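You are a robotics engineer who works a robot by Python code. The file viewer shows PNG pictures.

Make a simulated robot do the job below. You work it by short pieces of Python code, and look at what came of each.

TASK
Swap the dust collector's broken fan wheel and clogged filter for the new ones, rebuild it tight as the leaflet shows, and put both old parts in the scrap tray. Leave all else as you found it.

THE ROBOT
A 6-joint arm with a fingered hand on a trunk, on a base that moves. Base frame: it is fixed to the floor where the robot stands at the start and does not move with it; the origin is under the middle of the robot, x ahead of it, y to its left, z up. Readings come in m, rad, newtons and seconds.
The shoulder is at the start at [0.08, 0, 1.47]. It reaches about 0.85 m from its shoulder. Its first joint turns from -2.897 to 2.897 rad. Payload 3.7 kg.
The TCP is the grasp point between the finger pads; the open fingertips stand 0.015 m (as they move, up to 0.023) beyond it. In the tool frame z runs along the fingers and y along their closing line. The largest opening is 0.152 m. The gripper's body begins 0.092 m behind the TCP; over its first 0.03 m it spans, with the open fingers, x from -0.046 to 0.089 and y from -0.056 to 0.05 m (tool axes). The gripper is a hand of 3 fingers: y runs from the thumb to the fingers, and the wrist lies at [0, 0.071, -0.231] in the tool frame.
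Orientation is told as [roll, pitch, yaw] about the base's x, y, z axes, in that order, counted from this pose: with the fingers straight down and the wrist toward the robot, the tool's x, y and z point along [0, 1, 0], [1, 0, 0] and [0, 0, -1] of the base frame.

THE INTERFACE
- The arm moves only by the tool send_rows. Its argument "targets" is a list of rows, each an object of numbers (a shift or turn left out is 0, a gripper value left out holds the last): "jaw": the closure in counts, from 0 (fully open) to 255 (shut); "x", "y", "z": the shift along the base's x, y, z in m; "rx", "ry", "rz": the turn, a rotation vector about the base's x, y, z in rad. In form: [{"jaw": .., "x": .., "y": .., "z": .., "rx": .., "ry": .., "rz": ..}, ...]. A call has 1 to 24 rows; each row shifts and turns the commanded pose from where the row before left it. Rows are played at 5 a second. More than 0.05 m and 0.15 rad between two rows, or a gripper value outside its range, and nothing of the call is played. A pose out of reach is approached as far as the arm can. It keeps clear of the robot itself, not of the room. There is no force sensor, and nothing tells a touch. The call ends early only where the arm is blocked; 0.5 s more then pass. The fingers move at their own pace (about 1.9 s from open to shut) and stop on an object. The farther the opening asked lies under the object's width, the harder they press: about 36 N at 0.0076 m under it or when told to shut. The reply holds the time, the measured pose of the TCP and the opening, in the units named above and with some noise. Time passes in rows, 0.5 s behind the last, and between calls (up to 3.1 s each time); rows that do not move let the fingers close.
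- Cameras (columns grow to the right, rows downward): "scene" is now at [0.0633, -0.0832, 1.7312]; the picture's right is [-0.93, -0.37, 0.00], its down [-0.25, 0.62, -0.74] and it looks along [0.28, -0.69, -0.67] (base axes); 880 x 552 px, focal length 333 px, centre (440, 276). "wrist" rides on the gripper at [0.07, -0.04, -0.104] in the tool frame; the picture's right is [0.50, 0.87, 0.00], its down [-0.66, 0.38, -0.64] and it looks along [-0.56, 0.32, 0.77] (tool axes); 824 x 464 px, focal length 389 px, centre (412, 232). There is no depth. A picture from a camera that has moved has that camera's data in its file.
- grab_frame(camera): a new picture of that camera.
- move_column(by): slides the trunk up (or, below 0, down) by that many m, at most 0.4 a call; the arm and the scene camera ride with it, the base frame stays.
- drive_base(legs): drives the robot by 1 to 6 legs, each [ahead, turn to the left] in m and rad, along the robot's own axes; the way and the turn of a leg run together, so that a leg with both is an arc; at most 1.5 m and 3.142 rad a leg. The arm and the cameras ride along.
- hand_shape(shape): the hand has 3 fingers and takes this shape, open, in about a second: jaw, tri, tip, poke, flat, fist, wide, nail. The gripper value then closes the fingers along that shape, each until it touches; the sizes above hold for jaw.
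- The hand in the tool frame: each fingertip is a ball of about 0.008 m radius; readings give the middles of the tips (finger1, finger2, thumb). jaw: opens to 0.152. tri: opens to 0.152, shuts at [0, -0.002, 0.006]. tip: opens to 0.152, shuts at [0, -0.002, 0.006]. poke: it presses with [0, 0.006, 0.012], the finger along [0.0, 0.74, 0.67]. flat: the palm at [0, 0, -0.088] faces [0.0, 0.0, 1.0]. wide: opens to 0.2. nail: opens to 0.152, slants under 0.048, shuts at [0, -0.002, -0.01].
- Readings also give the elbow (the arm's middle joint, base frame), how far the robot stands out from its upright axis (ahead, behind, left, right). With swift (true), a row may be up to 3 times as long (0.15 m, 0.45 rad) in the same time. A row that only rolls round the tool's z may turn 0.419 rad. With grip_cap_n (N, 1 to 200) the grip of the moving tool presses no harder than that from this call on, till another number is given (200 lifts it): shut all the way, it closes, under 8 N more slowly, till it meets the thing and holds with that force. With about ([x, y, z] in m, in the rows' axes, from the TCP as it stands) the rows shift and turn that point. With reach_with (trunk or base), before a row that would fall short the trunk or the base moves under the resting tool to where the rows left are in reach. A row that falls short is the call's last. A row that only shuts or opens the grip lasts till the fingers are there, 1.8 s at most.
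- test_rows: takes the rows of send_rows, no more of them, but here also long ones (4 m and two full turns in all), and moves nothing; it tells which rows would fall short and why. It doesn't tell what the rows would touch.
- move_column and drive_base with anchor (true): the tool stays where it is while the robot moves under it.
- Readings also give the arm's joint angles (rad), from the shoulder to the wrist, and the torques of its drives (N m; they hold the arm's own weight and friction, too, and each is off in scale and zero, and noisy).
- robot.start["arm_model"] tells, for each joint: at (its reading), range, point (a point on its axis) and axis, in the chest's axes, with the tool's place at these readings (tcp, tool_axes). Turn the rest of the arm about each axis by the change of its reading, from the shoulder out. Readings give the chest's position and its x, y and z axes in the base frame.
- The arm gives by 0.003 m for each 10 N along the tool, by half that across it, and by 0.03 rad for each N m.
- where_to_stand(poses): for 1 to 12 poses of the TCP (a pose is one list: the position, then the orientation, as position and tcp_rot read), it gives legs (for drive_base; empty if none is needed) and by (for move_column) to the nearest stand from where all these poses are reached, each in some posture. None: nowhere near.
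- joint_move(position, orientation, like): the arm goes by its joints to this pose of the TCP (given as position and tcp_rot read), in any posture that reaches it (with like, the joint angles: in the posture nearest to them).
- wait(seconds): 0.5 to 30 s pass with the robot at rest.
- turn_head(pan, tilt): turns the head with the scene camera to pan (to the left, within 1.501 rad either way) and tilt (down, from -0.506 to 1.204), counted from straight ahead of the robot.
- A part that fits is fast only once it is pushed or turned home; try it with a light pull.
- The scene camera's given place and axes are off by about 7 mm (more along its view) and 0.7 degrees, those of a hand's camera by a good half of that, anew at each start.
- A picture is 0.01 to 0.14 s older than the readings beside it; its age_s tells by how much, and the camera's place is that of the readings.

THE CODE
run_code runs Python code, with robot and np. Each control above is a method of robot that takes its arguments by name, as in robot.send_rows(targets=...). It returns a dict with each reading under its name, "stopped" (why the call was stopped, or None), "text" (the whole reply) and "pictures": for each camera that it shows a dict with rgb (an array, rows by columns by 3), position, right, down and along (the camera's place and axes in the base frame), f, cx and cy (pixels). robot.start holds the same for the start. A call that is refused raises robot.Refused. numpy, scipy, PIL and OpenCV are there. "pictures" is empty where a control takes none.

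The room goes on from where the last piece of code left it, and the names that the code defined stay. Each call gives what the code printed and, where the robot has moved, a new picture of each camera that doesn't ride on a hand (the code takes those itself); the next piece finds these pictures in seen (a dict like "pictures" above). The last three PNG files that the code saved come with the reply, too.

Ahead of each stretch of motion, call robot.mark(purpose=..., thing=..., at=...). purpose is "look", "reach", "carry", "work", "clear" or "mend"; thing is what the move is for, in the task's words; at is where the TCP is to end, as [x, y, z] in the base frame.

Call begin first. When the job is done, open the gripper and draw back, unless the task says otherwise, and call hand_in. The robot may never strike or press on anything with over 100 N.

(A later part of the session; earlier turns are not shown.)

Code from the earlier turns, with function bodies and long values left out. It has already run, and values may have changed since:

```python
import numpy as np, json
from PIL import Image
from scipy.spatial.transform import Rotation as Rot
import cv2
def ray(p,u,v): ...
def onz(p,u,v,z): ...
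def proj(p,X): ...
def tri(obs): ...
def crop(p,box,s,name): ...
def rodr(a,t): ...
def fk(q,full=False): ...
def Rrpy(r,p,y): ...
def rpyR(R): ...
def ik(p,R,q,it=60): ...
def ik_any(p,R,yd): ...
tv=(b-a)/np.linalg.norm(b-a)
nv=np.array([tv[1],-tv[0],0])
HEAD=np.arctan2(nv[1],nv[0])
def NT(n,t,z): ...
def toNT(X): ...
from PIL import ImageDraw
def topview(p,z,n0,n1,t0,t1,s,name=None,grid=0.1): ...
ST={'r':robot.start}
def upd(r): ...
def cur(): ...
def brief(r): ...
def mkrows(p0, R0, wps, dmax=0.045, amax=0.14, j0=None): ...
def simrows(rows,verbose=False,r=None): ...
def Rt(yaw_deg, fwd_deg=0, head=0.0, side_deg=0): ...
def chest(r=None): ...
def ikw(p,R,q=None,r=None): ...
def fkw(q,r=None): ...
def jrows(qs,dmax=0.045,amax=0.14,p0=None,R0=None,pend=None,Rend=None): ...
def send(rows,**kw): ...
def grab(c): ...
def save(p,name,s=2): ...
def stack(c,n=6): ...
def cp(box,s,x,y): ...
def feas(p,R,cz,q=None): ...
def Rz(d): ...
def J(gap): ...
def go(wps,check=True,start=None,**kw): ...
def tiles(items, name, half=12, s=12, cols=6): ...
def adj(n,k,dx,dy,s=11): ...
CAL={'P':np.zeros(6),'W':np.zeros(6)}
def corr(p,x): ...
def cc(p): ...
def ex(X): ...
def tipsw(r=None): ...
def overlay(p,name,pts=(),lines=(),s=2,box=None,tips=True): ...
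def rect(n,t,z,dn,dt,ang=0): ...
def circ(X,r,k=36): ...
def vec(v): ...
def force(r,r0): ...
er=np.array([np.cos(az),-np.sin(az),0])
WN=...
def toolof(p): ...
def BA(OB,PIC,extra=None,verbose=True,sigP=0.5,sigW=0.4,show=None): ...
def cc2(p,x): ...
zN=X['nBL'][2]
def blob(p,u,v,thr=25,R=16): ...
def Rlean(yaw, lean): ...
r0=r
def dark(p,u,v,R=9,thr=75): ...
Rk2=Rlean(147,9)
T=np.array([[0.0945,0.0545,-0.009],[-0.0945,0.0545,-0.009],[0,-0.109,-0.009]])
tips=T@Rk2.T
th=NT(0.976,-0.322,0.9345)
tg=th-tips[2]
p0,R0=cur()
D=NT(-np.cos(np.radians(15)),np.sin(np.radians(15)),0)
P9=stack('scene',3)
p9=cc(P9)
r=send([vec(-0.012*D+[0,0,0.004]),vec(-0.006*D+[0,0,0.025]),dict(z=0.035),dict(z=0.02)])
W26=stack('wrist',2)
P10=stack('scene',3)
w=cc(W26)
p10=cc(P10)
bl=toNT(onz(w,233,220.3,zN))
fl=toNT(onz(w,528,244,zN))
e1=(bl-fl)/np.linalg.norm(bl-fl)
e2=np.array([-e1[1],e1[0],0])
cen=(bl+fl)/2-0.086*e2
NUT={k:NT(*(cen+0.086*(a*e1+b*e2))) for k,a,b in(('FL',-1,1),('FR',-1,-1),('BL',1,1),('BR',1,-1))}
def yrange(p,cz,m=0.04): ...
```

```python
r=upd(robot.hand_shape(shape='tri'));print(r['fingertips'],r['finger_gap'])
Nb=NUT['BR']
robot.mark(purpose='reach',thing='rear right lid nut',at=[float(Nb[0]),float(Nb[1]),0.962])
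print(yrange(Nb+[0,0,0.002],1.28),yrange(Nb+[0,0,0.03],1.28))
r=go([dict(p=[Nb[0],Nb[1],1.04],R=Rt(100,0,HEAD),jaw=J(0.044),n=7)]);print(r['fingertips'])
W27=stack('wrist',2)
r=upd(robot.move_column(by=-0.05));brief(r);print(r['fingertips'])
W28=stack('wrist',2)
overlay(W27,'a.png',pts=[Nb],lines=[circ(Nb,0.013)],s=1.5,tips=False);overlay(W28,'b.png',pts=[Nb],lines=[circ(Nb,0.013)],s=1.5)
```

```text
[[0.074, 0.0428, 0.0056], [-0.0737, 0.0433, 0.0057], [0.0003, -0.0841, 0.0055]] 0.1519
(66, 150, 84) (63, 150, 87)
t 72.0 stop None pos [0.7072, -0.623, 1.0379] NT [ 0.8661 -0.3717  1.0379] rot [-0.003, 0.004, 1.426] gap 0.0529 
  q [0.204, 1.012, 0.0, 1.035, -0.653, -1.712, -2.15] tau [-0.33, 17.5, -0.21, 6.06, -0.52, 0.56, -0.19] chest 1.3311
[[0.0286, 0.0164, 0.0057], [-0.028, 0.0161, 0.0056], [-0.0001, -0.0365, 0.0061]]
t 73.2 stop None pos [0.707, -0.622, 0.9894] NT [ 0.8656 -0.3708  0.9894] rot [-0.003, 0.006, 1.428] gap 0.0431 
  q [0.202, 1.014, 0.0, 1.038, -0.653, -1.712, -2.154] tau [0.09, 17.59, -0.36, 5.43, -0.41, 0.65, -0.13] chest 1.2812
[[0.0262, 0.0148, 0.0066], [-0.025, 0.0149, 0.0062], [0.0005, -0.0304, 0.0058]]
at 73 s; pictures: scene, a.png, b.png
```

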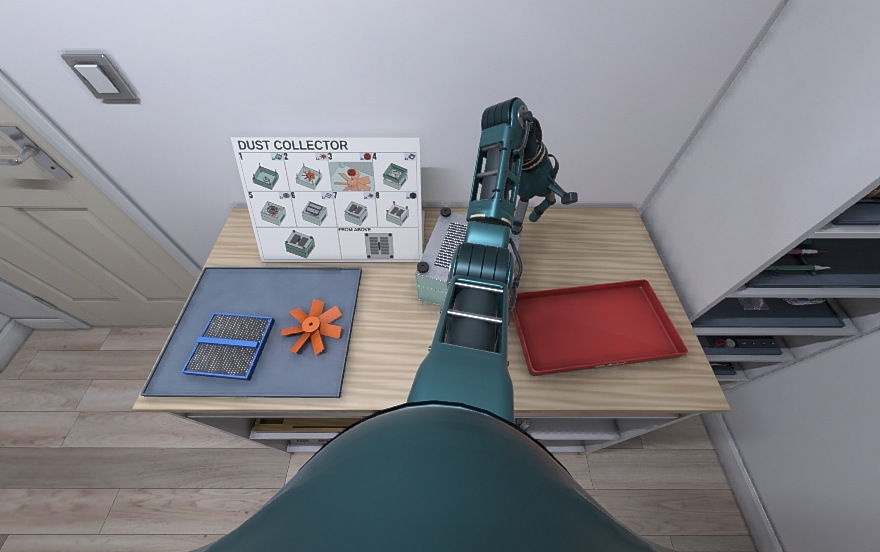

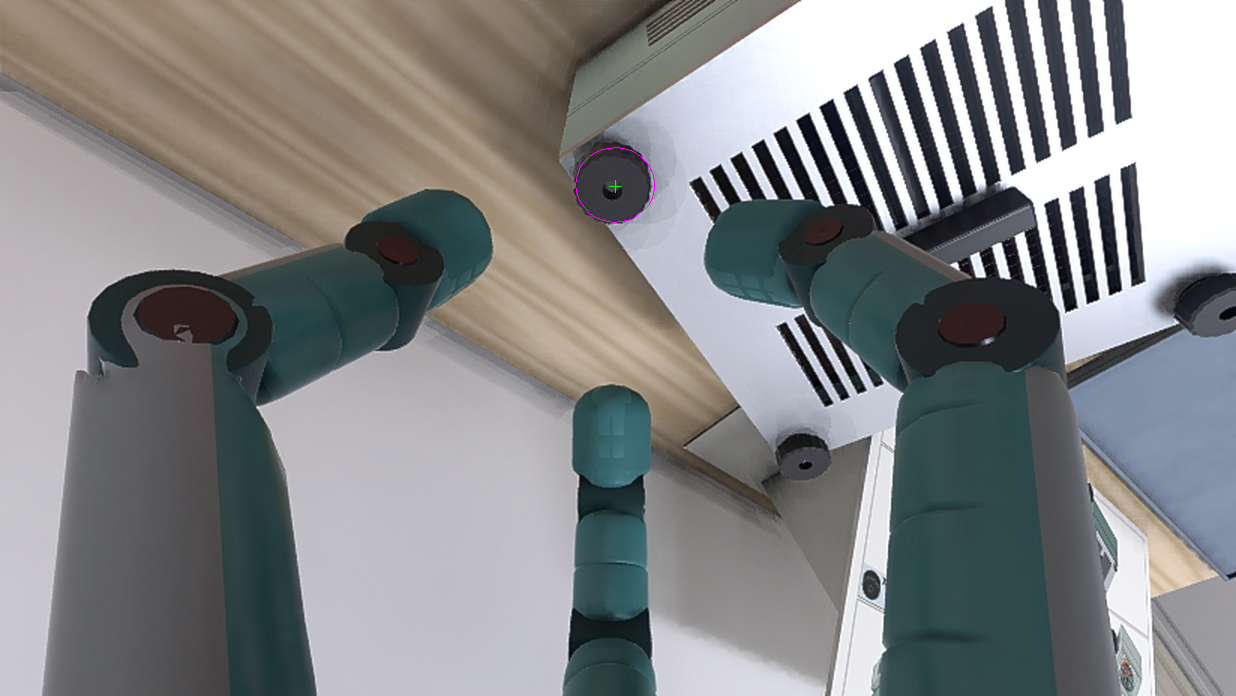

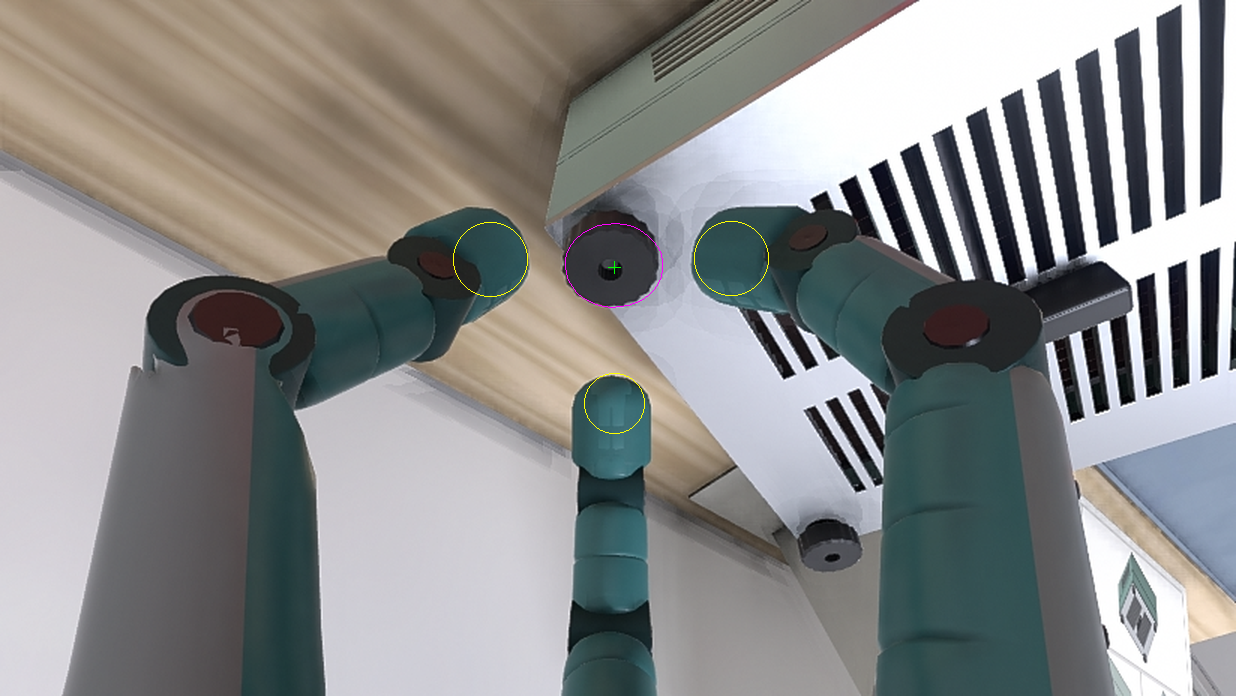

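```python
CMD={'p':np.array(ST['r']['position'])+[0,0,-0.0005],'R':Rt(100,0,HEAD)}
LOG=[]
def sendc(rows,**kw):
    r=None
    for i in range(0,len(rows),24):
        ch=rows[i:i+24];r=upd(robot.send_rows(targets=ch,**kw))
        for w in ch:
            CMD['p']=CMD['p']+[w.get('x',0),w.get('y',0),w.get('z',0)];CMD['R']=Rot.from_rotvec([w.get('rx',0),w.get('ry',0),w.get('rz',0)]).as_matrix()@CMD['R']
        LOG.append((CMD['p'].copy(),CMD['R'].copy(),r))
        if r.get('stopped') or 'short' in r['text']:
            print('STOPPED',r['stopped'],r['text'][:300]);raise RuntimeError('stopped')
    return r
def err(r=None):
    r=r or ST['r'];return toNT(np.array(r['position'])-CMD['p'])*1000,np.degrees(toNT(Rot.from_matrix(Rrpy(*r['tcp_rot'])@CMD['R'].T).as_rotvec()))
def yawof(R): return np.degrees((rpyR(R)[2]-HEAD+np.pi/2)%(2*np.pi)-np.pi/2)
def show(r=None,tag=''):
    r=r or ST['r'];e=err(r)
    print(tag,'t',r['t'],'NT',toNT(r['position']),'yaw %.1f'%yawof(Rrpy(*r['tcp_rot'])),'err mm',e[0].round(1),'deg',e[1].round(1),'gap',r['finger_gap'],'tau',r['joint torques'])
def mv(wps,check=True,quiet=False,dmax=0.04,**kw):
    rows,pe,Re=mkrows(CMD['p'],CMD['R'],wps,dmax=dmax)
    if check:
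        rr=dict(ST['r']);rr['position']=CMD['p'];rr['tcp_rot']=rpyR(CMD['R'])
        q,w=simrows(rows,r=rr)
        if w>2e-3: raise RuntimeError('unreachable %f'%w)
    r=sendc(rows,**kw)
    if not quiet: show(r)
    return r
def col(by,**kw):
    r=upd(robot.move_column(by=by,**kw))
    if not kw.get('anchor'): CMD['p']=CMD['p']+[0,0,by]
    show(r,'col');print('chest',r['chest position'][2]);return r
def sync(g=0.5):
    r=ST['r'];CMD['p']=CMD['p']+g*(np.array(r['position'])-CMD['p'])
def patch(p,Xc,half=0.02,s=10000):
    # top view of the horizontal plane through Xc, bench axes (n up, t left)
    k=int(2*half*s);o=half-(np.arange(k)+.5)/s
    Xs=np.array(Xc)+o[:,None,None]*nv+o[None,:,None]*tv
    uv=proj(cc(p),Xs).astype(np.float32)
    return cv2.remap(p['rgb'],uv[...,0]-0.5,uv[...,1]-0.5,cv2.INTER_CUBIC),o
def hole(p,Xc,rh=0.003,search=0.005,ret=False):
    img,o=patch(p,Xc,0.016);g=cv2.GaussianBlur(img.astype(np.float32),(0,0),2)
    gx=cv2.Sobel(g,cv2.CV_32F,1,0);gy=cv2.Sobel(g,cv2.CV_32F,0,1);k=len(o);best=None
    for rr in (rh*0.93,rh,rh*1.07):
        sc=np.zeros((k,k),np.float32)
        for a in np.linspace(0,2*np.pi,48,endpoint=False):
            m=np.sqrt(np.abs(gx*np.cos(a)+gy*np.sin(a)).sum(2))
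            sc+=cv2.warpAffine(m,np.float32([[1,0,-rr*1e4*np.cos(a)],[0,1,-rr*1e4*np.sin(a)]]),(k,k))
        sc[np.hypot(o[:,None],o[None,:])>search]=0
        i,j=np.unravel_index(sc.argmax(),sc.shape)
        if best is None or sc[i,j]>best[0]: best=(sc[i,j],i,j,rr)
    _,i,j,rr=best;Xh=np.array(Xc)+o[i]*nv+o[j]*tv
    if ret:
        im=Image.fromarray(np.clip(img*1.8,0,255).astype(np.uint8));d=ImageDraw.Draw(im);R_=rr*1e4;d.ellipse([j-R_,i-R_,j+R_,i+R_],outline=(0,255,0));return Xh,im
    return Xh
def montage(ims,name,cols=4):
    w,h=ims[0].size;out=Image.new('RGB',(w*min(cols,len(ims)),h*((len(ims)+cols-1)//cols)))
    for i,m in enumerate(ims): out.paste(m,((i%cols)*w,(i//cols)*h))
    out.save(name)
ims=[]
for p,k in((W26,'BL'),(W26,'FL'),(W27,'BR'),(W27,'BL'),(W28,'BR'),(W28,'BL')):
    h,im=hole(p,NUT[k],ret=True);ims.append(im);print(k,toNT(h))
Nb=hole(W28,NUT['BR'])
r=mv([dict(p=[Nb[0],Nb[1],0.975],R=Rt(69,0,HEAD),jaw=J(0.040),n=4),dict(p=[Nb[0],Nb[1],0.9625],n=2)]);r0=r
W29=stack('wrist',2);h,im=hole(W29,Nb,ret=True);ims.append(im);print('BR',toNT(h),r['fingertips'])
montage(ims,'a.png');overlay(W29,'b.png',pts=[Nb],lines=[circ(Nb,0.013)],s=1.5)
```

```text
BL [ 0.9179 -0.2048  0.9599]
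FL [ 0.7526 -0.1538  0.9599]
BR [ 0.8685 -0.3695  0.9599]
BL [ 0.9186 -0.2055  0.9599]
BR [ 0.868  -0.3699  0.9599]
BL [ 0.9185 -0.2061  0.9599]
 t 74.7 NT [ 0.8684 -0.373   0.9621] yaw 68.9 err mm [ 0.4 -3.1 -0.4] deg [-0.3 -0.1 -0.1] gap 0.0398 tau [-0.45, 18.36, -0.37, 5.18, -0.42, 0.26, -0.12]
BR [ 0.8698 -0.3683  0.9599] [[0.0238, 0.0142, 0.0063], [-0.0242, 0.014, 0.0066], [0.0001, -0.0283, 0.0053]]
at 75 s; pictures: scene, a.png, b.png
```

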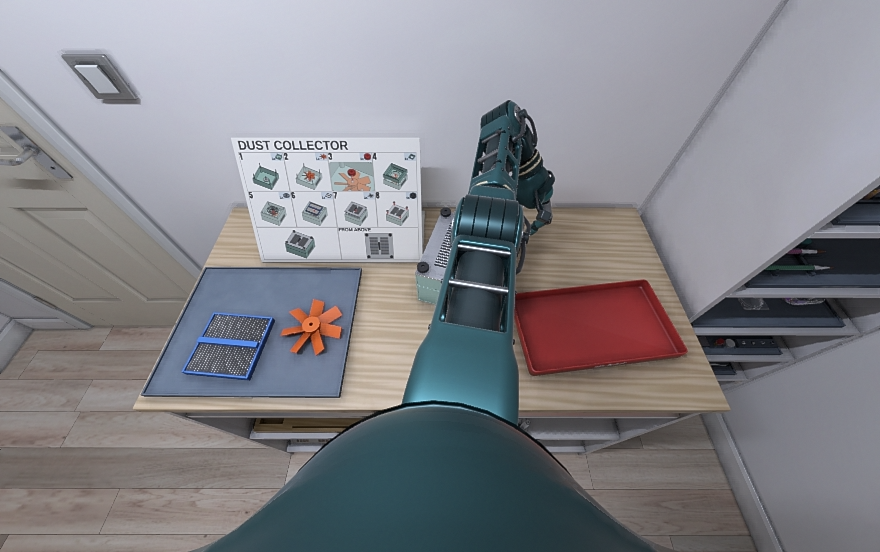

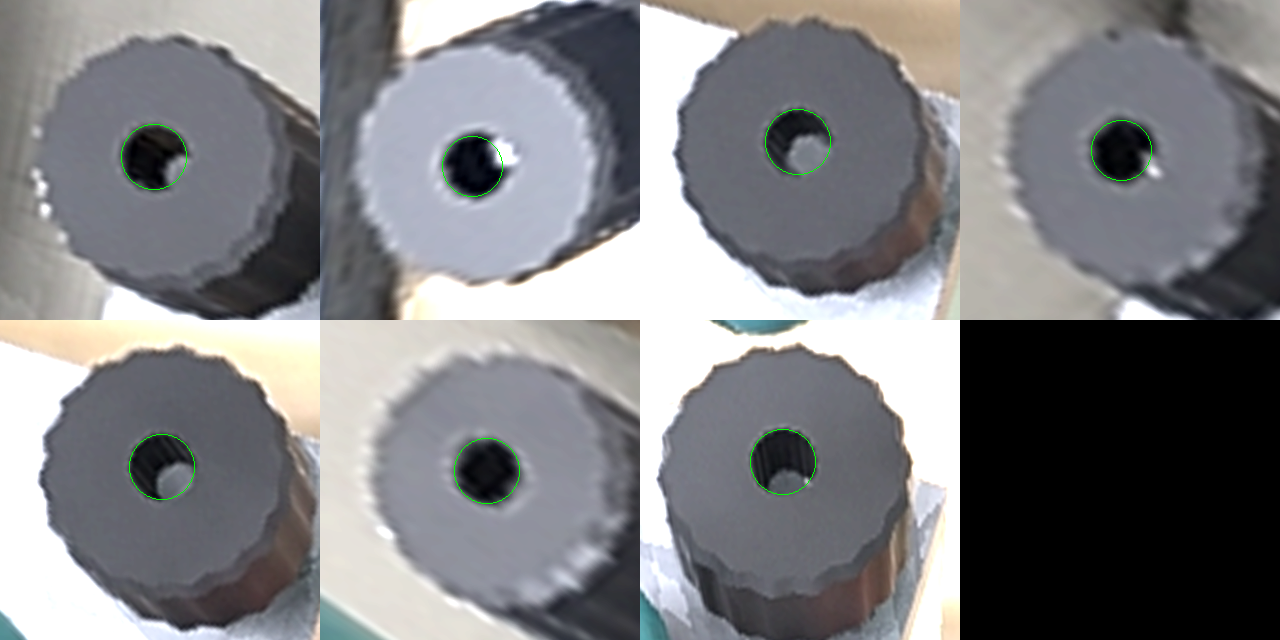

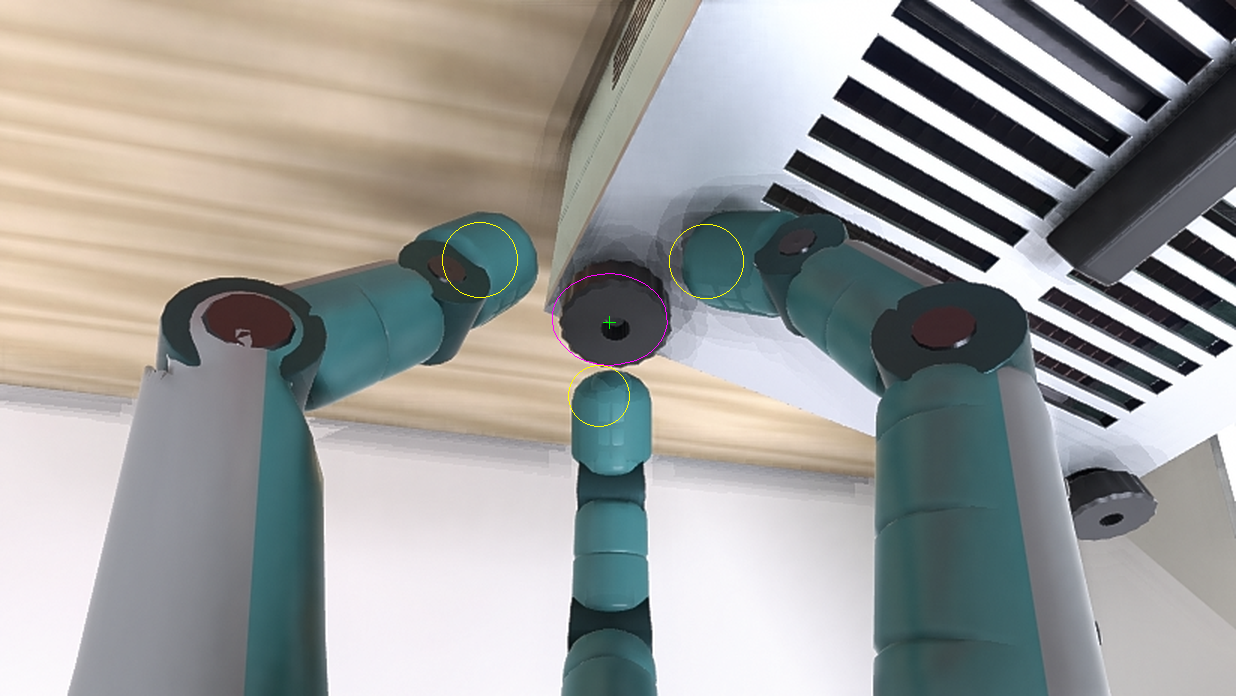

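```python
def rel(p,Xw):
    t,R=toolof(p);return R.T@(np.array(Xw)-t)
print(toNT(toolof(W29)[0]),rel(W29,h))
W29b=grab('wrist');h=hole(W29b,Nb);print(toNT(toolof(W29b)[0]),toNT(h),rel(W29b,h))
robot.mark(purpose='work',thing='rear right lid nut',at=[float(Nb[0]),float(Nb[1]),0.9625])
r=sendc([dict(jaw=255),dict()],grip_cap_n=15);show(r);print(r['fingertips'])
W30=grab('wrist');h,im1=hole(W30,Nb,ret=True);print(toNT(h),rel(W30,h))
r=mv([dict(R=Rt(89,0,HEAD),n=2,a=0.3)]);print(r['fingertips'])
W31=grab('wrist');h,im2=hole(W31,Nb,ret=True);print(toNT(h),rel(W31,h))
crop(W30,(300,110,520,310),4,'a.png');crop(W31,(300,110,520,310),4,'b.png')
```

```text
[ 0.869  -0.3696  0.9608] [-0.0002  0.0015  0.0009]
[ 0.869  -0.3696  0.9608] [ 0.8698 -0.3683  0.9599] [-0.0002  0.0015  0.0009]
 t 76.2 NT [ 0.8672 -0.3707  0.9619] yaw 69.1 err mm [-0.8 -0.8 -0.6] deg [-0.2 -0.2  0.1] gap 0.0204 tau [0.05, 18.25, -0.25, 5.85, -0.47, 0.42, -0.09]
[[0.0163, 0.0083, 0.006], [-0.0147, 0.0082, 0.0061], [-0.0006, -0.0162, 0.0059]]
[ 0.8687 -0.3711  0.9599] [-0.0012  0.0013  0.0012]
 t 77.1 NT [ 0.8668 -0.3707  0.9622] yaw 89.0 err mm [-1.2 -0.8 -0.3] deg [-0.1  0.1  0. ] gap 0.0191 tau [0.12, 19.66, -0.09, 5.88, -0.48, 0.59, -0.2]
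[[0.015, 0.009, 0.0052], [-0.0136, 0.0073, 0.0049], [0.0004, -0.0142, 0.0051]]
[ 0.869  -0.3713  0.9599] [-0.0008  0.001   0.0002]
at 77 s; pictures: scene, a.png, b.png
```

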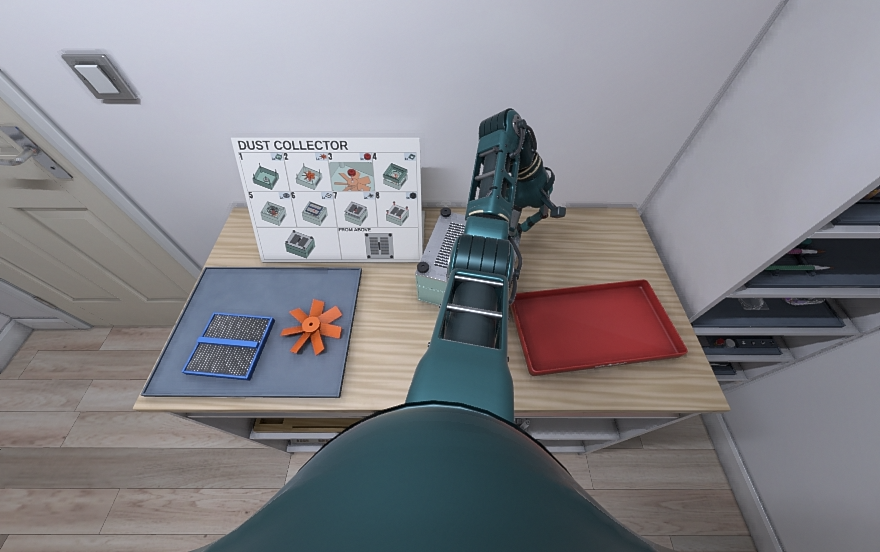

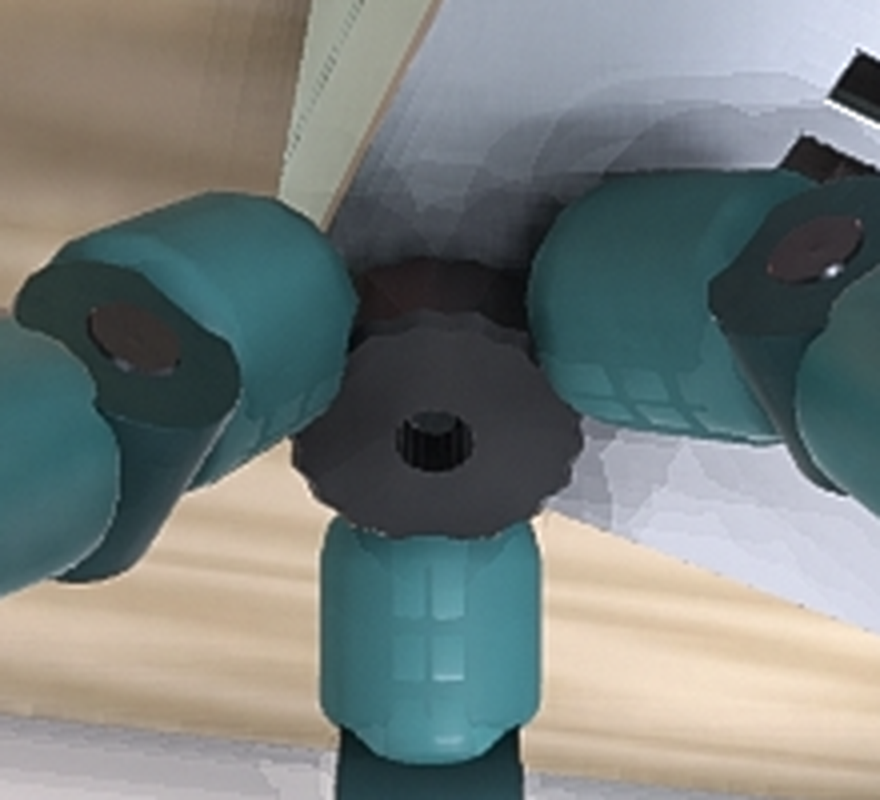

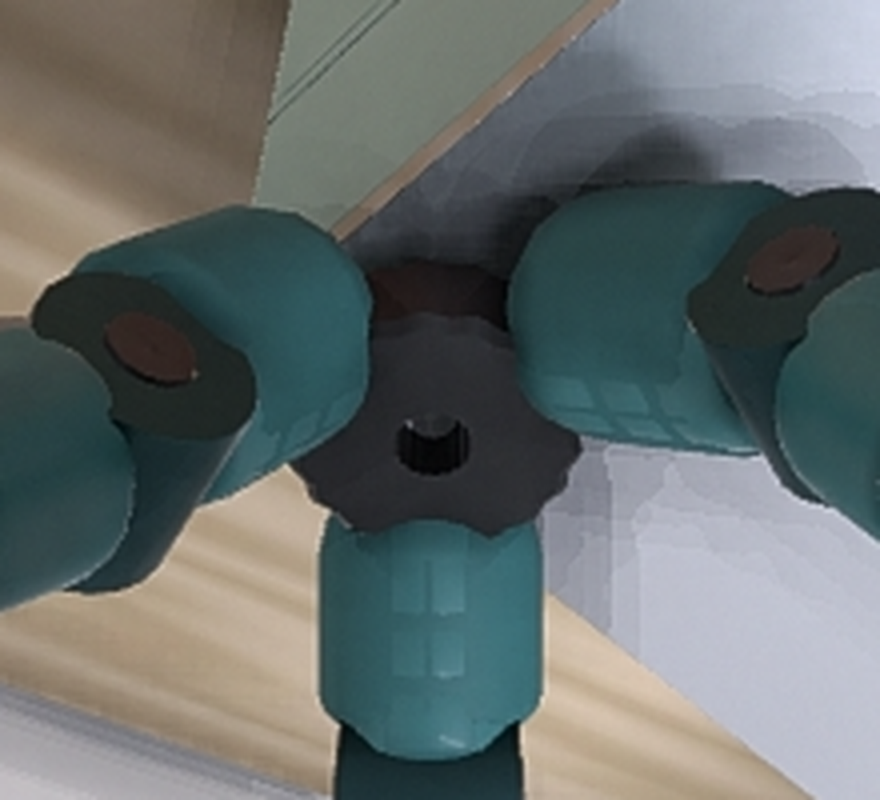

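```python
def tpatch(p,c,half=0.016,s=12000,gain=2.0):
    # top view in the tool frame around tool point c
    w=corr(WN,CAL['W']);k=int(2*half*s);o=-half+(np.arange(k)+.5)/s
    Xs=np.array(c)+o[:,None,None]*(-er)+o[None,:,None]*WN['right']
    uv=proj(w,Xs).astype(np.float32)
    return Image.fromarray(np.clip(cv2.remap(p['rgb'],uv[...,0]-0.5,uv[...,1]-0.5,cv2.INTER_CUBIC)*gain,0,255).astype(np.uint8))
r=mv([dict(R=Rt(99,0,HEAD),n=1,a=0.3)]);print(r['fingertips'])
W32=grab('wrist')
r=mv([dict(R=Rt(149,0,HEAD),a=0.3)]);print(r['fingertips'])
W33=grab('wrist')
ims=[]
for p in (W30,W31,W32,W33):
    h=hole(p,Nb);print(toNT(h),rel(p,h));ims.append(tpatch(p,rel(p,h)))
montage(ims,'a.png')
```

```text
t 77.9 NT [ 0.867  -0.3708  0.9622] yaw 98.9 err mm [-1.  -0.8 -0.3] deg [-0.2  0.2 -0.1] gap 0.019 tau [-0.25, 19.62, -0.34, 7.03, -0.49, 0.76, -0.05]
[[0.0141, 0.0078, 0.005], [-0.0136, 0.0073, 0.0049], [0.0004, -0.0142, 0.0051]]
 t 78.9 NT [ 0.8673 -0.3705  0.9624] yaw 149.1 err mm [-0.8 -0.5 -0.1] deg [-0.4 -0.4  0.1] gap 0.019 tau [-0.81, 17.66, -0.25, 6.81, 0.38, 0.75, -0.03]
[[0.0141, 0.0078, 0.005], [-0.0136, 0.0073, 0.0049], [0.0004, -0.0142, 0.0051]]
[ 0.8687 -0.3711  0.9599] [-0.0012  0.0013  0.0012]
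[ 0.869  -0.3713  0.9599] [-0.0008  0.001   0.0002]
[ 0.8669 -0.3694  0.9599] [-0.001   0.0011  0.0007]
[ 0.8667 -0.3692  0.9599] [-0.0016  0.0015  0.0017]
at 79 s; pictures: scene, a.png
```

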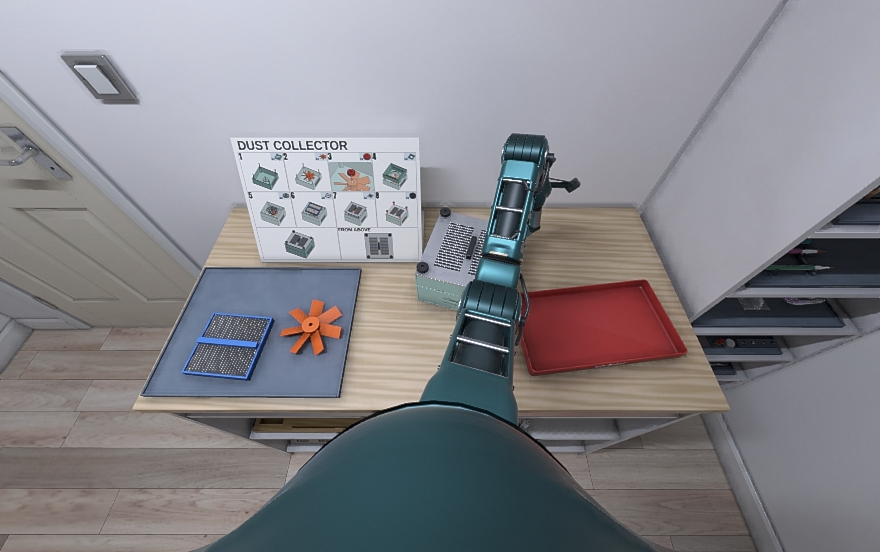

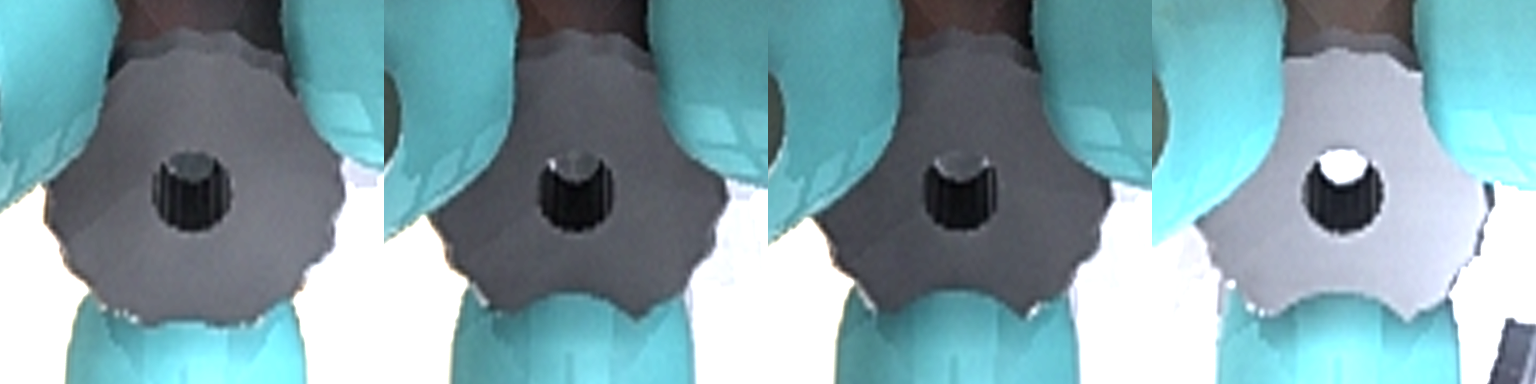

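```python
def rollrows(d,amax=0.36,dz=0,**first):
    n=int(np.ceil(abs(np.radians(d))/amax));rows=[dict(rz=float(np.radians(d)/n)) for i in range(n)]
    if dz:
        n=int(np.ceil(abs(np.radians(d))/0.149));rows=[dict(rz=float(np.radians(d)/n),z=float(dz/n)) for i in range(n)]
    rows[0].update(first);return rows
def stroke(d,gap=0.037,cap=15,dp=None):
    # let go, turn back, grip, turn by d degrees
    rows=[dict(jaw=J(gap))]+rollrows(-d)
    if dp is not None: rows+=[vec(dp)]
    rows+=[dict(jaw=255)]+rollrows(d)
    return sendc(rows,grip_cap_n=cap)
ims=[tpatch(W33,rel(W33,hole(W33,Nb)))];SP=[W33]
for i in range(3):
    r=stroke(80);show(r);p=grab('wrist');SP.append(p);h=hole(p,Nb);print(rel(p,h),r['fingertips']);ims.append(tpatch(p,rel(p,h)))
montage(ims,'a.png');crop(p,(300,110,520,310),4,'b.png')
```

```text
t 83.5 NT [ 0.8669 -0.3694  0.9612] yaw 149.1 err mm [-1.1  0.5 -1.3] deg [-0.4 -0.3  0.1] gap 0.022 tau [-0.27, 18.42, -0.34, 6.41, 0.17, 1.04, -0.09]
[-0.0006  0.0006  0.0008] [[0.0149, 0.0089, 0.0065], [-0.0158, 0.0089, 0.0056], [0.0001, -0.0177, 0.0044]]
 t 88.4 NT [ 0.8673 -0.3696  0.9624] yaw 149.2 err mm [-0.7  0.3 -0.1] deg [-0.3 -0.4  0.2] gap 0.02 tau [-0.25, 17.22, -0.23, 6.15, 0.1, 1.03, -0.15]
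[-0.0022  0.0009  0.0014] [[0.0153, 0.0079, 0.0045], [-0.0155, 0.0096, 0.0058], [-0.0001, -0.0173, 0.0058]]
 t 93.0 NT [ 0.8668 -0.3708  0.9625] yaw 149.2 err mm [-1.2 -0.9  0. ] deg [-0.3 -0.1  0.2] gap 0.0188 tau [-0.45, 19.28, -0.13, 6.96, 0.23, 1.72, -0.03]
[-0.0017  0.0002  0.002 ] [[0.0154, 0.0084, 0.0064], [-0.0152, 0.0083, 0.0062], [0.0003, -0.0185, 0.0059]]
at 93 s; pictures: scene, a.png, b.png
```

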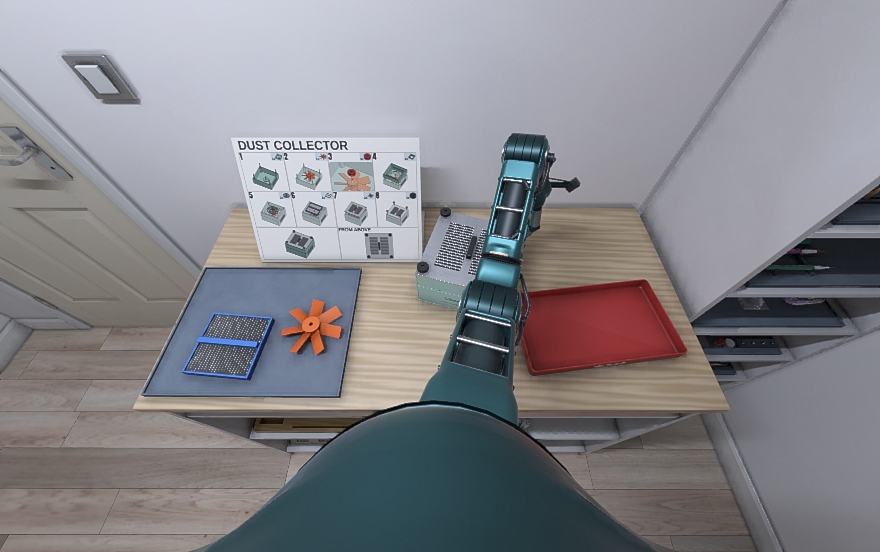

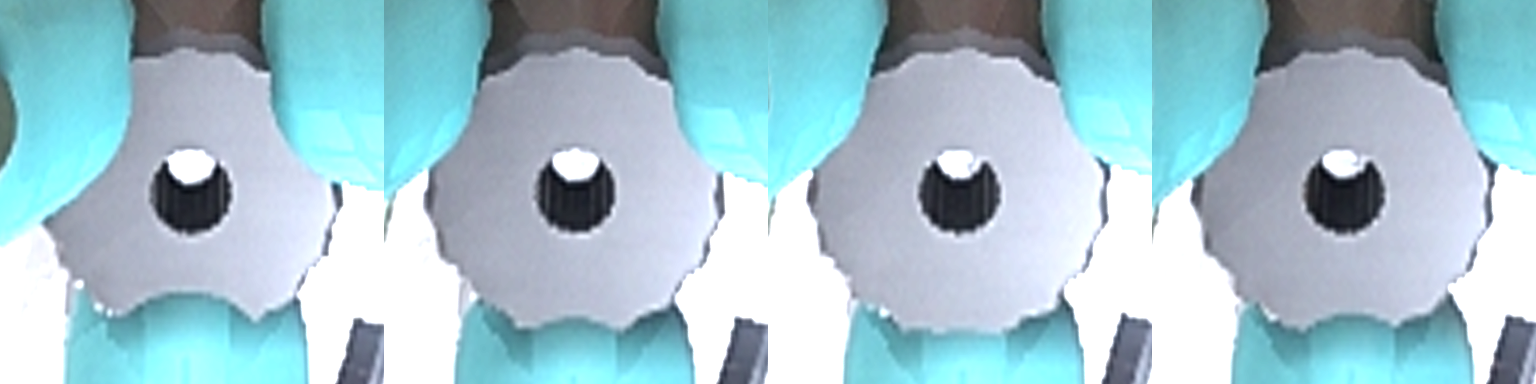

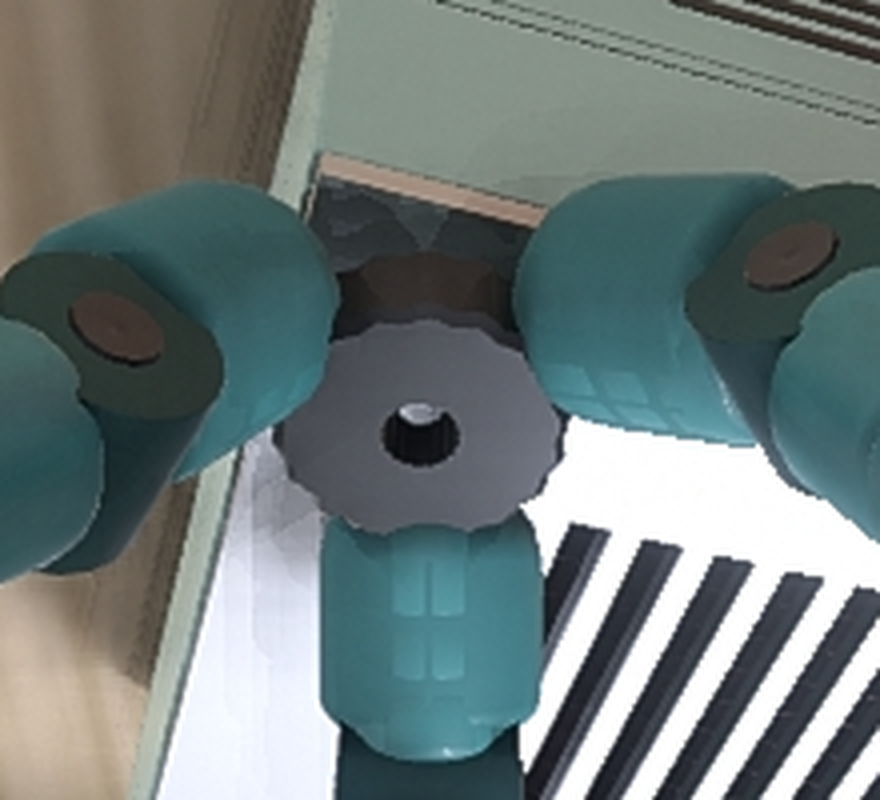

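```python
WC=lambda: corr(WN,CAL['W'])
def hole_px(p,c,rh=0.0032):
    # hole centre in pixels; c: rough place in the tool frame
    t,R=toolof(p);h=hole(p,t+R@np.array(c),rh=rh);return proj(cc(p),h)
def teal(p):
    a=p['rgb'].astype(int);return ((a[...,1]-a[...,0]>18)&(a[...,2]-a[...,0]>14))
def lidshift(p,ref,box):
    u0,v0,u1,v1=box;g=lambda q:cv2.GaussianBlur(q['rgb'].astype(np.float32).mean(2),(0,0),1)
    T=g(ref)[v0:v1,u0:u1];S=g(p)[v0-16:v1+16,u0-16:u1+16]
    m=cv2.matchTemplate(S,T,cv2.TM_CCOEFF_NORMED);i,j=np.unravel_index(m.argmax(),m.shape)
    def sub(a,b,c): return 0.5*(a-c)/(a-2*b+c)
    if 0<i<32 and 0<j<32: return np.array([j-16+sub(*m[i,j-1:j+2]),i-16+sub(*m[i-1:i+2,j])]),m.max()
    return np.array([j-16.,i-16.]),m.max()
box=(442,236,500,280)
for p in SP:
    s_,q_=lidshift(p,SP[0],box);hp=hole_px(p,[0,0,0.001]);print(s_,q_,hp,hp-s_)
save(SP[-1],'a.png',1.5)
```

```text
[ 0.0017 -0.0042] 1.0 [408.0423 220.8284] [408.0407 220.8325]
[-0.8658 -0.9699] 0.9974181 [407.1157 219.4632] [407.9814 220.4331]
[-2.3053 -0.3026] 0.99446285 [406.0155 221.7514] [408.3208 222.0539]
[-3.2578 -2.4725] 0.994863 [405.0454 219.0213] [408.3032 221.4938]
at 93 s; pictures: a.png
```

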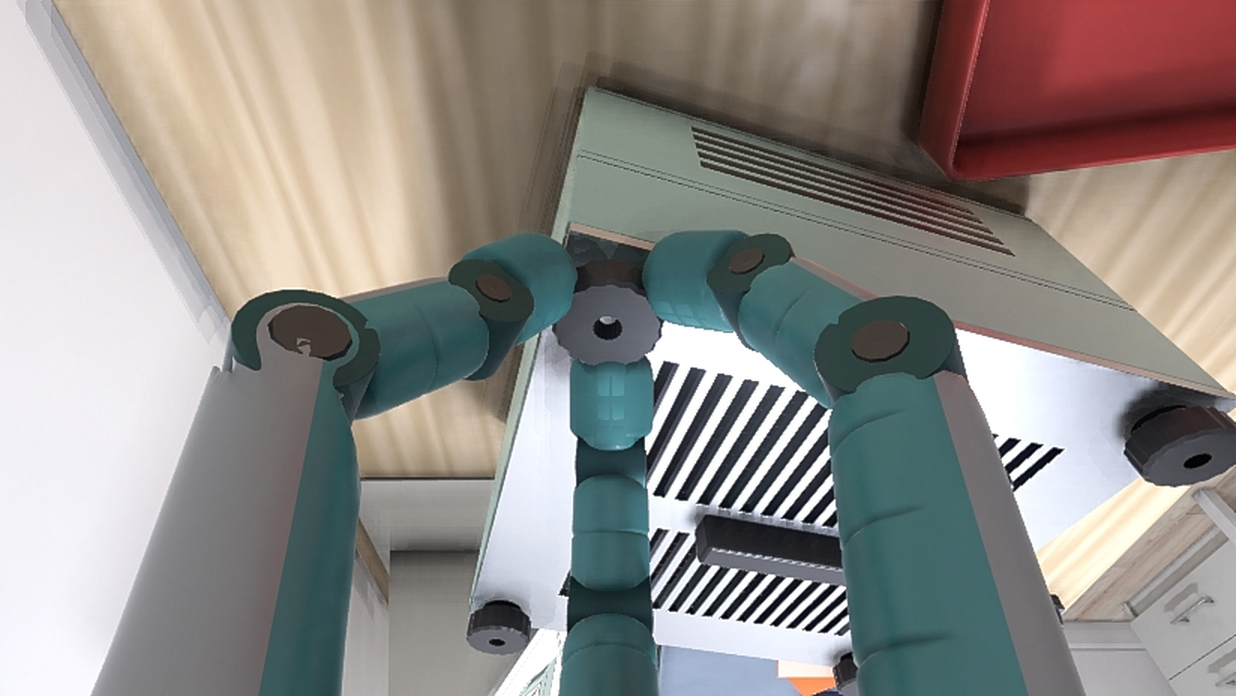

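```python
TOT=320;REF=SP[0];hp0=np.array([408.1,220.6])
def pullstroke(d,down,gap=0.037,cap=15,up=0.0025,dp=(0,0,0)):
    rows=[dict(jaw=J(gap)),vec(np.array(dp)+[0,0,-down])]+rollrows(-d)+[dict(jaw=255)]+rollrows(d)+[dict(z=up)]
    return sendc(rows,grip_cap_n=cap)
down=0;last=0.45;ims=[]
for i in range(6):
    r=pullstroke(80,down);TOT+=80;down=0.0025-0.0002
    p=grab('wrist');SP.append(p);s_,q_=lidshift(p,REF,box);hp=hole_px(p,[0,0,0.002]);rise=(hp-s_-hp0)[1]/1.8
    print(TOT,'rise %.2f'%rise,hp,s_,round(q_,2),'gap',r['finger_gap'],err()[0].round(1));ims.append(tpatch(p,rel(p,hole(p,Nb))))
    if rise-last>1.3 or r['finger_gap']<0.015: break
    last=rise
montage(ims,'a.png');crop(p,(300,110,520,310),4,'b.png')
```

```text
400 rise 0.91 [406.9745 221.9868] [-2.0106 -0.2485] 1.0 gap 0.0195 [-0.4 -1.8 -1.5]
480 rise 0.72 [409.4921 219.0153] [-0.0123 -2.8726] 1.0 gap 0.0207 [ 0.9 -0.3 -3. ]
560 rise 1.63 [407.5365 220.8384] [-0.034  -2.6996] 0.99 gap 0.02 [ 1.   0.9 -3.3]
640 rise 1.79 [406.7735 222.8866] [-0.9617 -0.9363] 1.0 gap 0.0207 [-0.3 -1.7 -3.6]
720 rise 1.47 [408.6682 220.3734] [-0.7579 -2.8708] 0.99 gap 0.0193 [ 1.  -0.4 -2. ]
800 rise 1.23 [404.8518 218.8245] [-3.8613 -3.9875] 1.0 gap 0.0218 [-0.9  1.3 -3.4]
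at 122 s; pictures: scene, a.png, b.png
```

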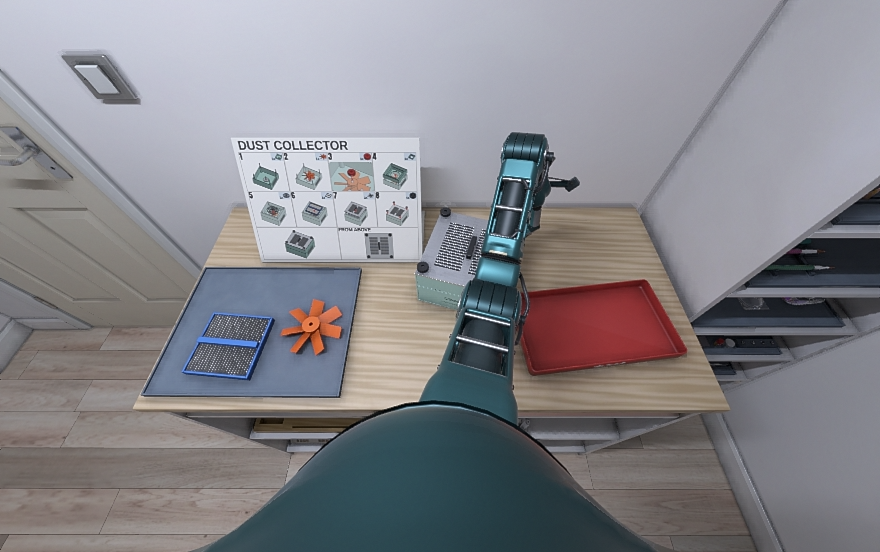

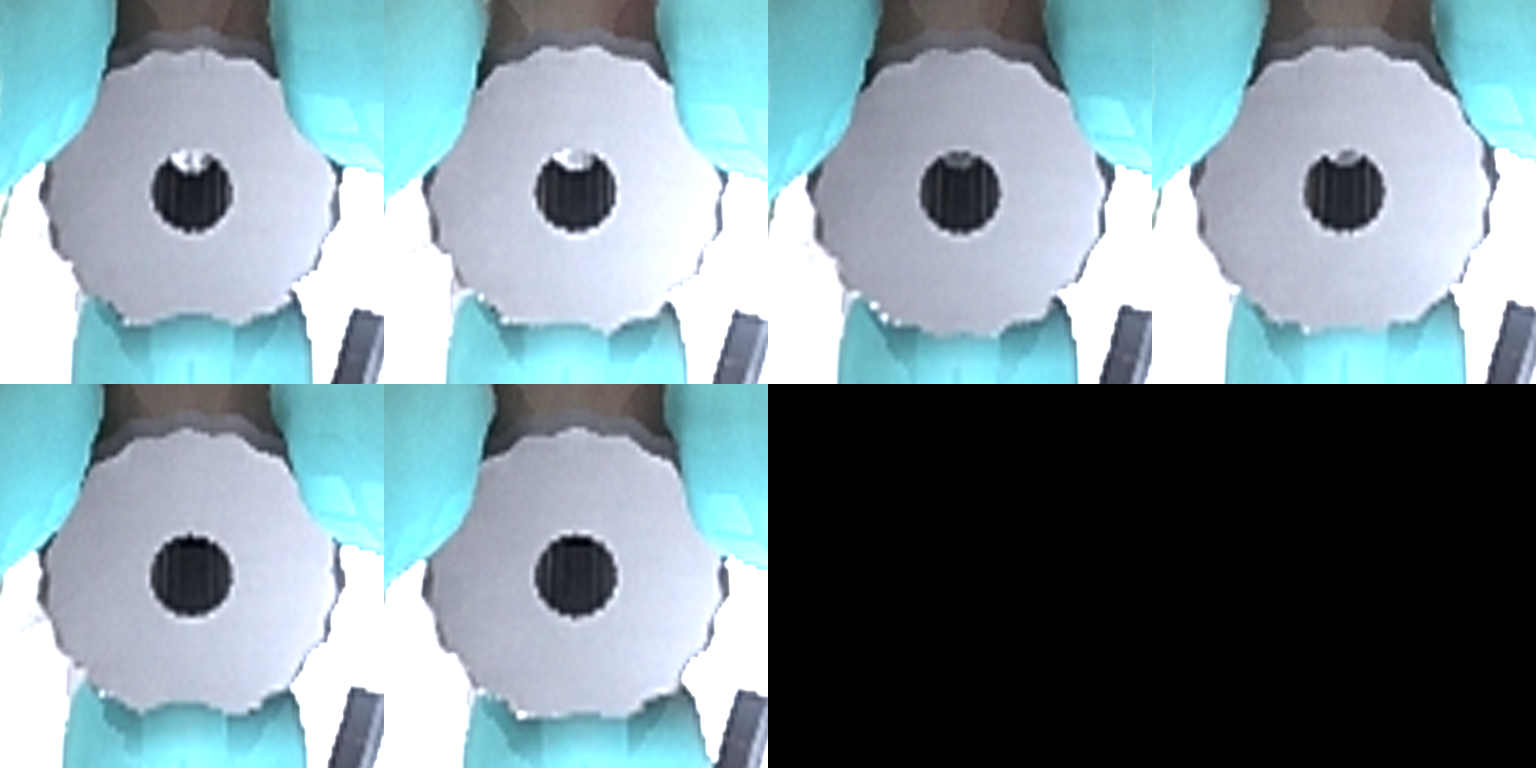

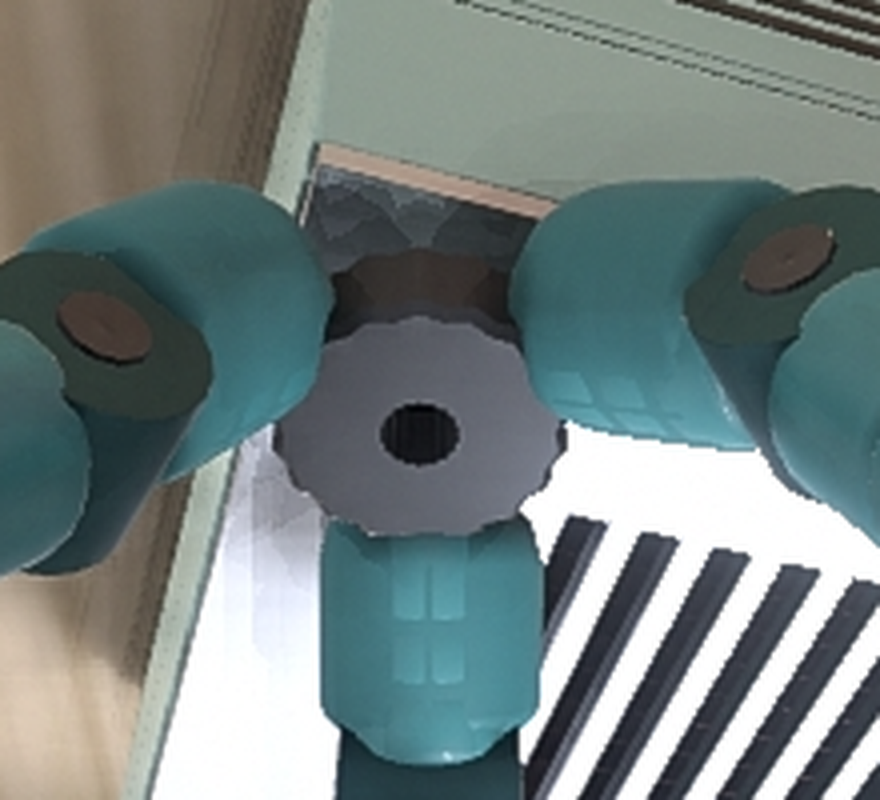

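```python
for c,R,rr in LOG[-7:]: print(c[2].round(4),rr['position'][2],rr['joint torques'],rr['chest position'][2])
r=sendc([dict(z=0.003)]);show(r);print(r['fingertips'])
p=grab('wrist');s_,q_=lidshift(p,REF,box);hp=hole_px(p,[0,0,0.002]);print(hp,s_,(hp-s_-hp0)[1]/1.8)
crop(p,(300,110,520,310),4,'b.png')
```

```text
0.9625 0.9625 [-0.45, 19.28, -0.13, 6.96, 0.23, 1.72, -0.03] 1.2796
0.965 0.9635 [-1.4, 19.47, -0.25, 6.67, 0.33, 1.08, -0.03] 1.2812
0.9652 0.9622 [-0.46, 20.37, -0.15, 7.57, 0.05, 1.52, -0.01] 1.2802
0.9654 0.9621 [0.61, 18.64, -0.34, 7.21, -0.18, 0.67, -0.26] 1.2802
0.9656 0.962 [-1.47, 20.44, -0.17, 8.08, 0.19, 1.38, 0.03] 1.2802
0.9658 0.9638 [-0.81, 18.2, -0.23, 6.83, 0.36, 0.91, 0.0] 1.2802
0.966 0.9626 [-0.41, 20.03, -0.2, 7.55, 0.0, 1.69, -0.06] 1.2802
 t 122.6 NT [ 0.8669 -0.3687  0.9631] yaw 149.2 err mm [-1.1  1.2 -5.9] deg [-0.1  0.1  0.2] gap 0.0216 tau [-0.02, 21.77, -0.41, 8.69, -0.31, 1.71, -0.09]
[[0.0153, 0.0074, 0.0062], [-0.0146, 0.0089, 0.0043], [0.0002, -0.0187, 0.0054]]
[404.5541 218.3725] [-4.2887 -5.3814] 1.7521889224484255
at 123 s; pictures: scene, b.png
```

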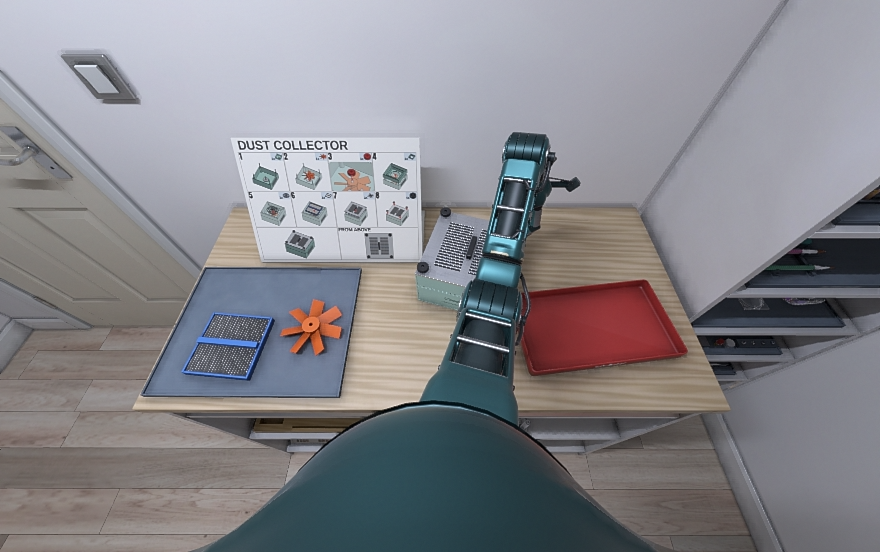

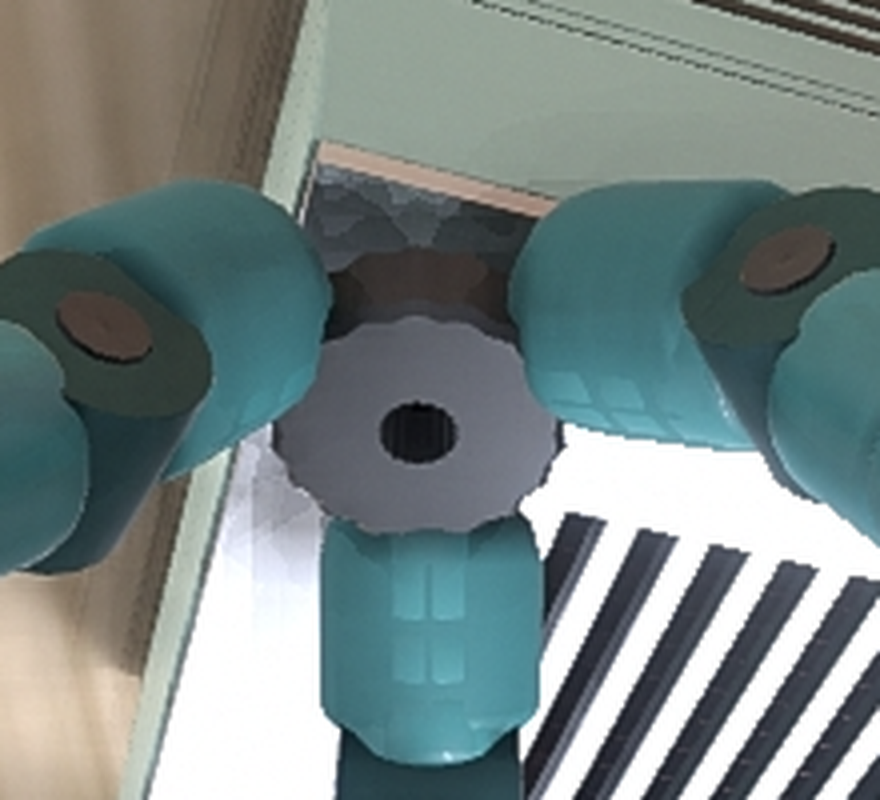

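```python
down=0.0055;last=1.6;ims=[]
for i in range(12):
    r=pullstroke(80,down,up=0.003);TOT+=80;down=0.003-0.00024
    p=grab('wrist');SP.append(p);s_,q_=lidshift(p,REF,box);hp=hole_px(p,[0,0,0.002]);rise=(hp-s_-hp0)[1]/1.8
    print(TOT,'rise %.2f'%rise,hp,s_,round(q_,2),'gap',r['finger_gap'],err()[0].round(1),r['joint torques'][1:4:2]);ims.append(tpatch(p,rel(p,hole(p,Nb))))
    if rise-last>1.4 or r['finger_gap']<0.015 or err()[0][2]>-1.0: break
    last=0.5*(last+0.24)+0.5*rise
montage(ims,'a.png');crop(p,(300,110,520,310),4,'b.png')
```

```text
880 rise 2.13 [404.0794 222.2037] [-4.0423 -2.2247] 1.0 gap 0.0196 [-0.3 -0.3 -2.6] [22.37, 8.32]
960 rise 2.41 [408.7208 223.5189] [-1.2214 -1.4217] 0.99 gap 0.0206 [-0.1 -1.5 -3.9] [20.63, 7.08]
1040 rise 2.14 [408.3902 221.4912] [-0.8382 -2.9659] 1.0 gap 0.0213 [ 0.  0. -3.] [20.74, 7.6]
1120 rise 5.70 [403.2106 220.662 ] [ -4.1019 -10.2042] 0.99 gap 0.0225 [-0.7  0.4  0.1] [17.63, 6.23]
at 142 s; pictures: scene, a.png, b.png
```

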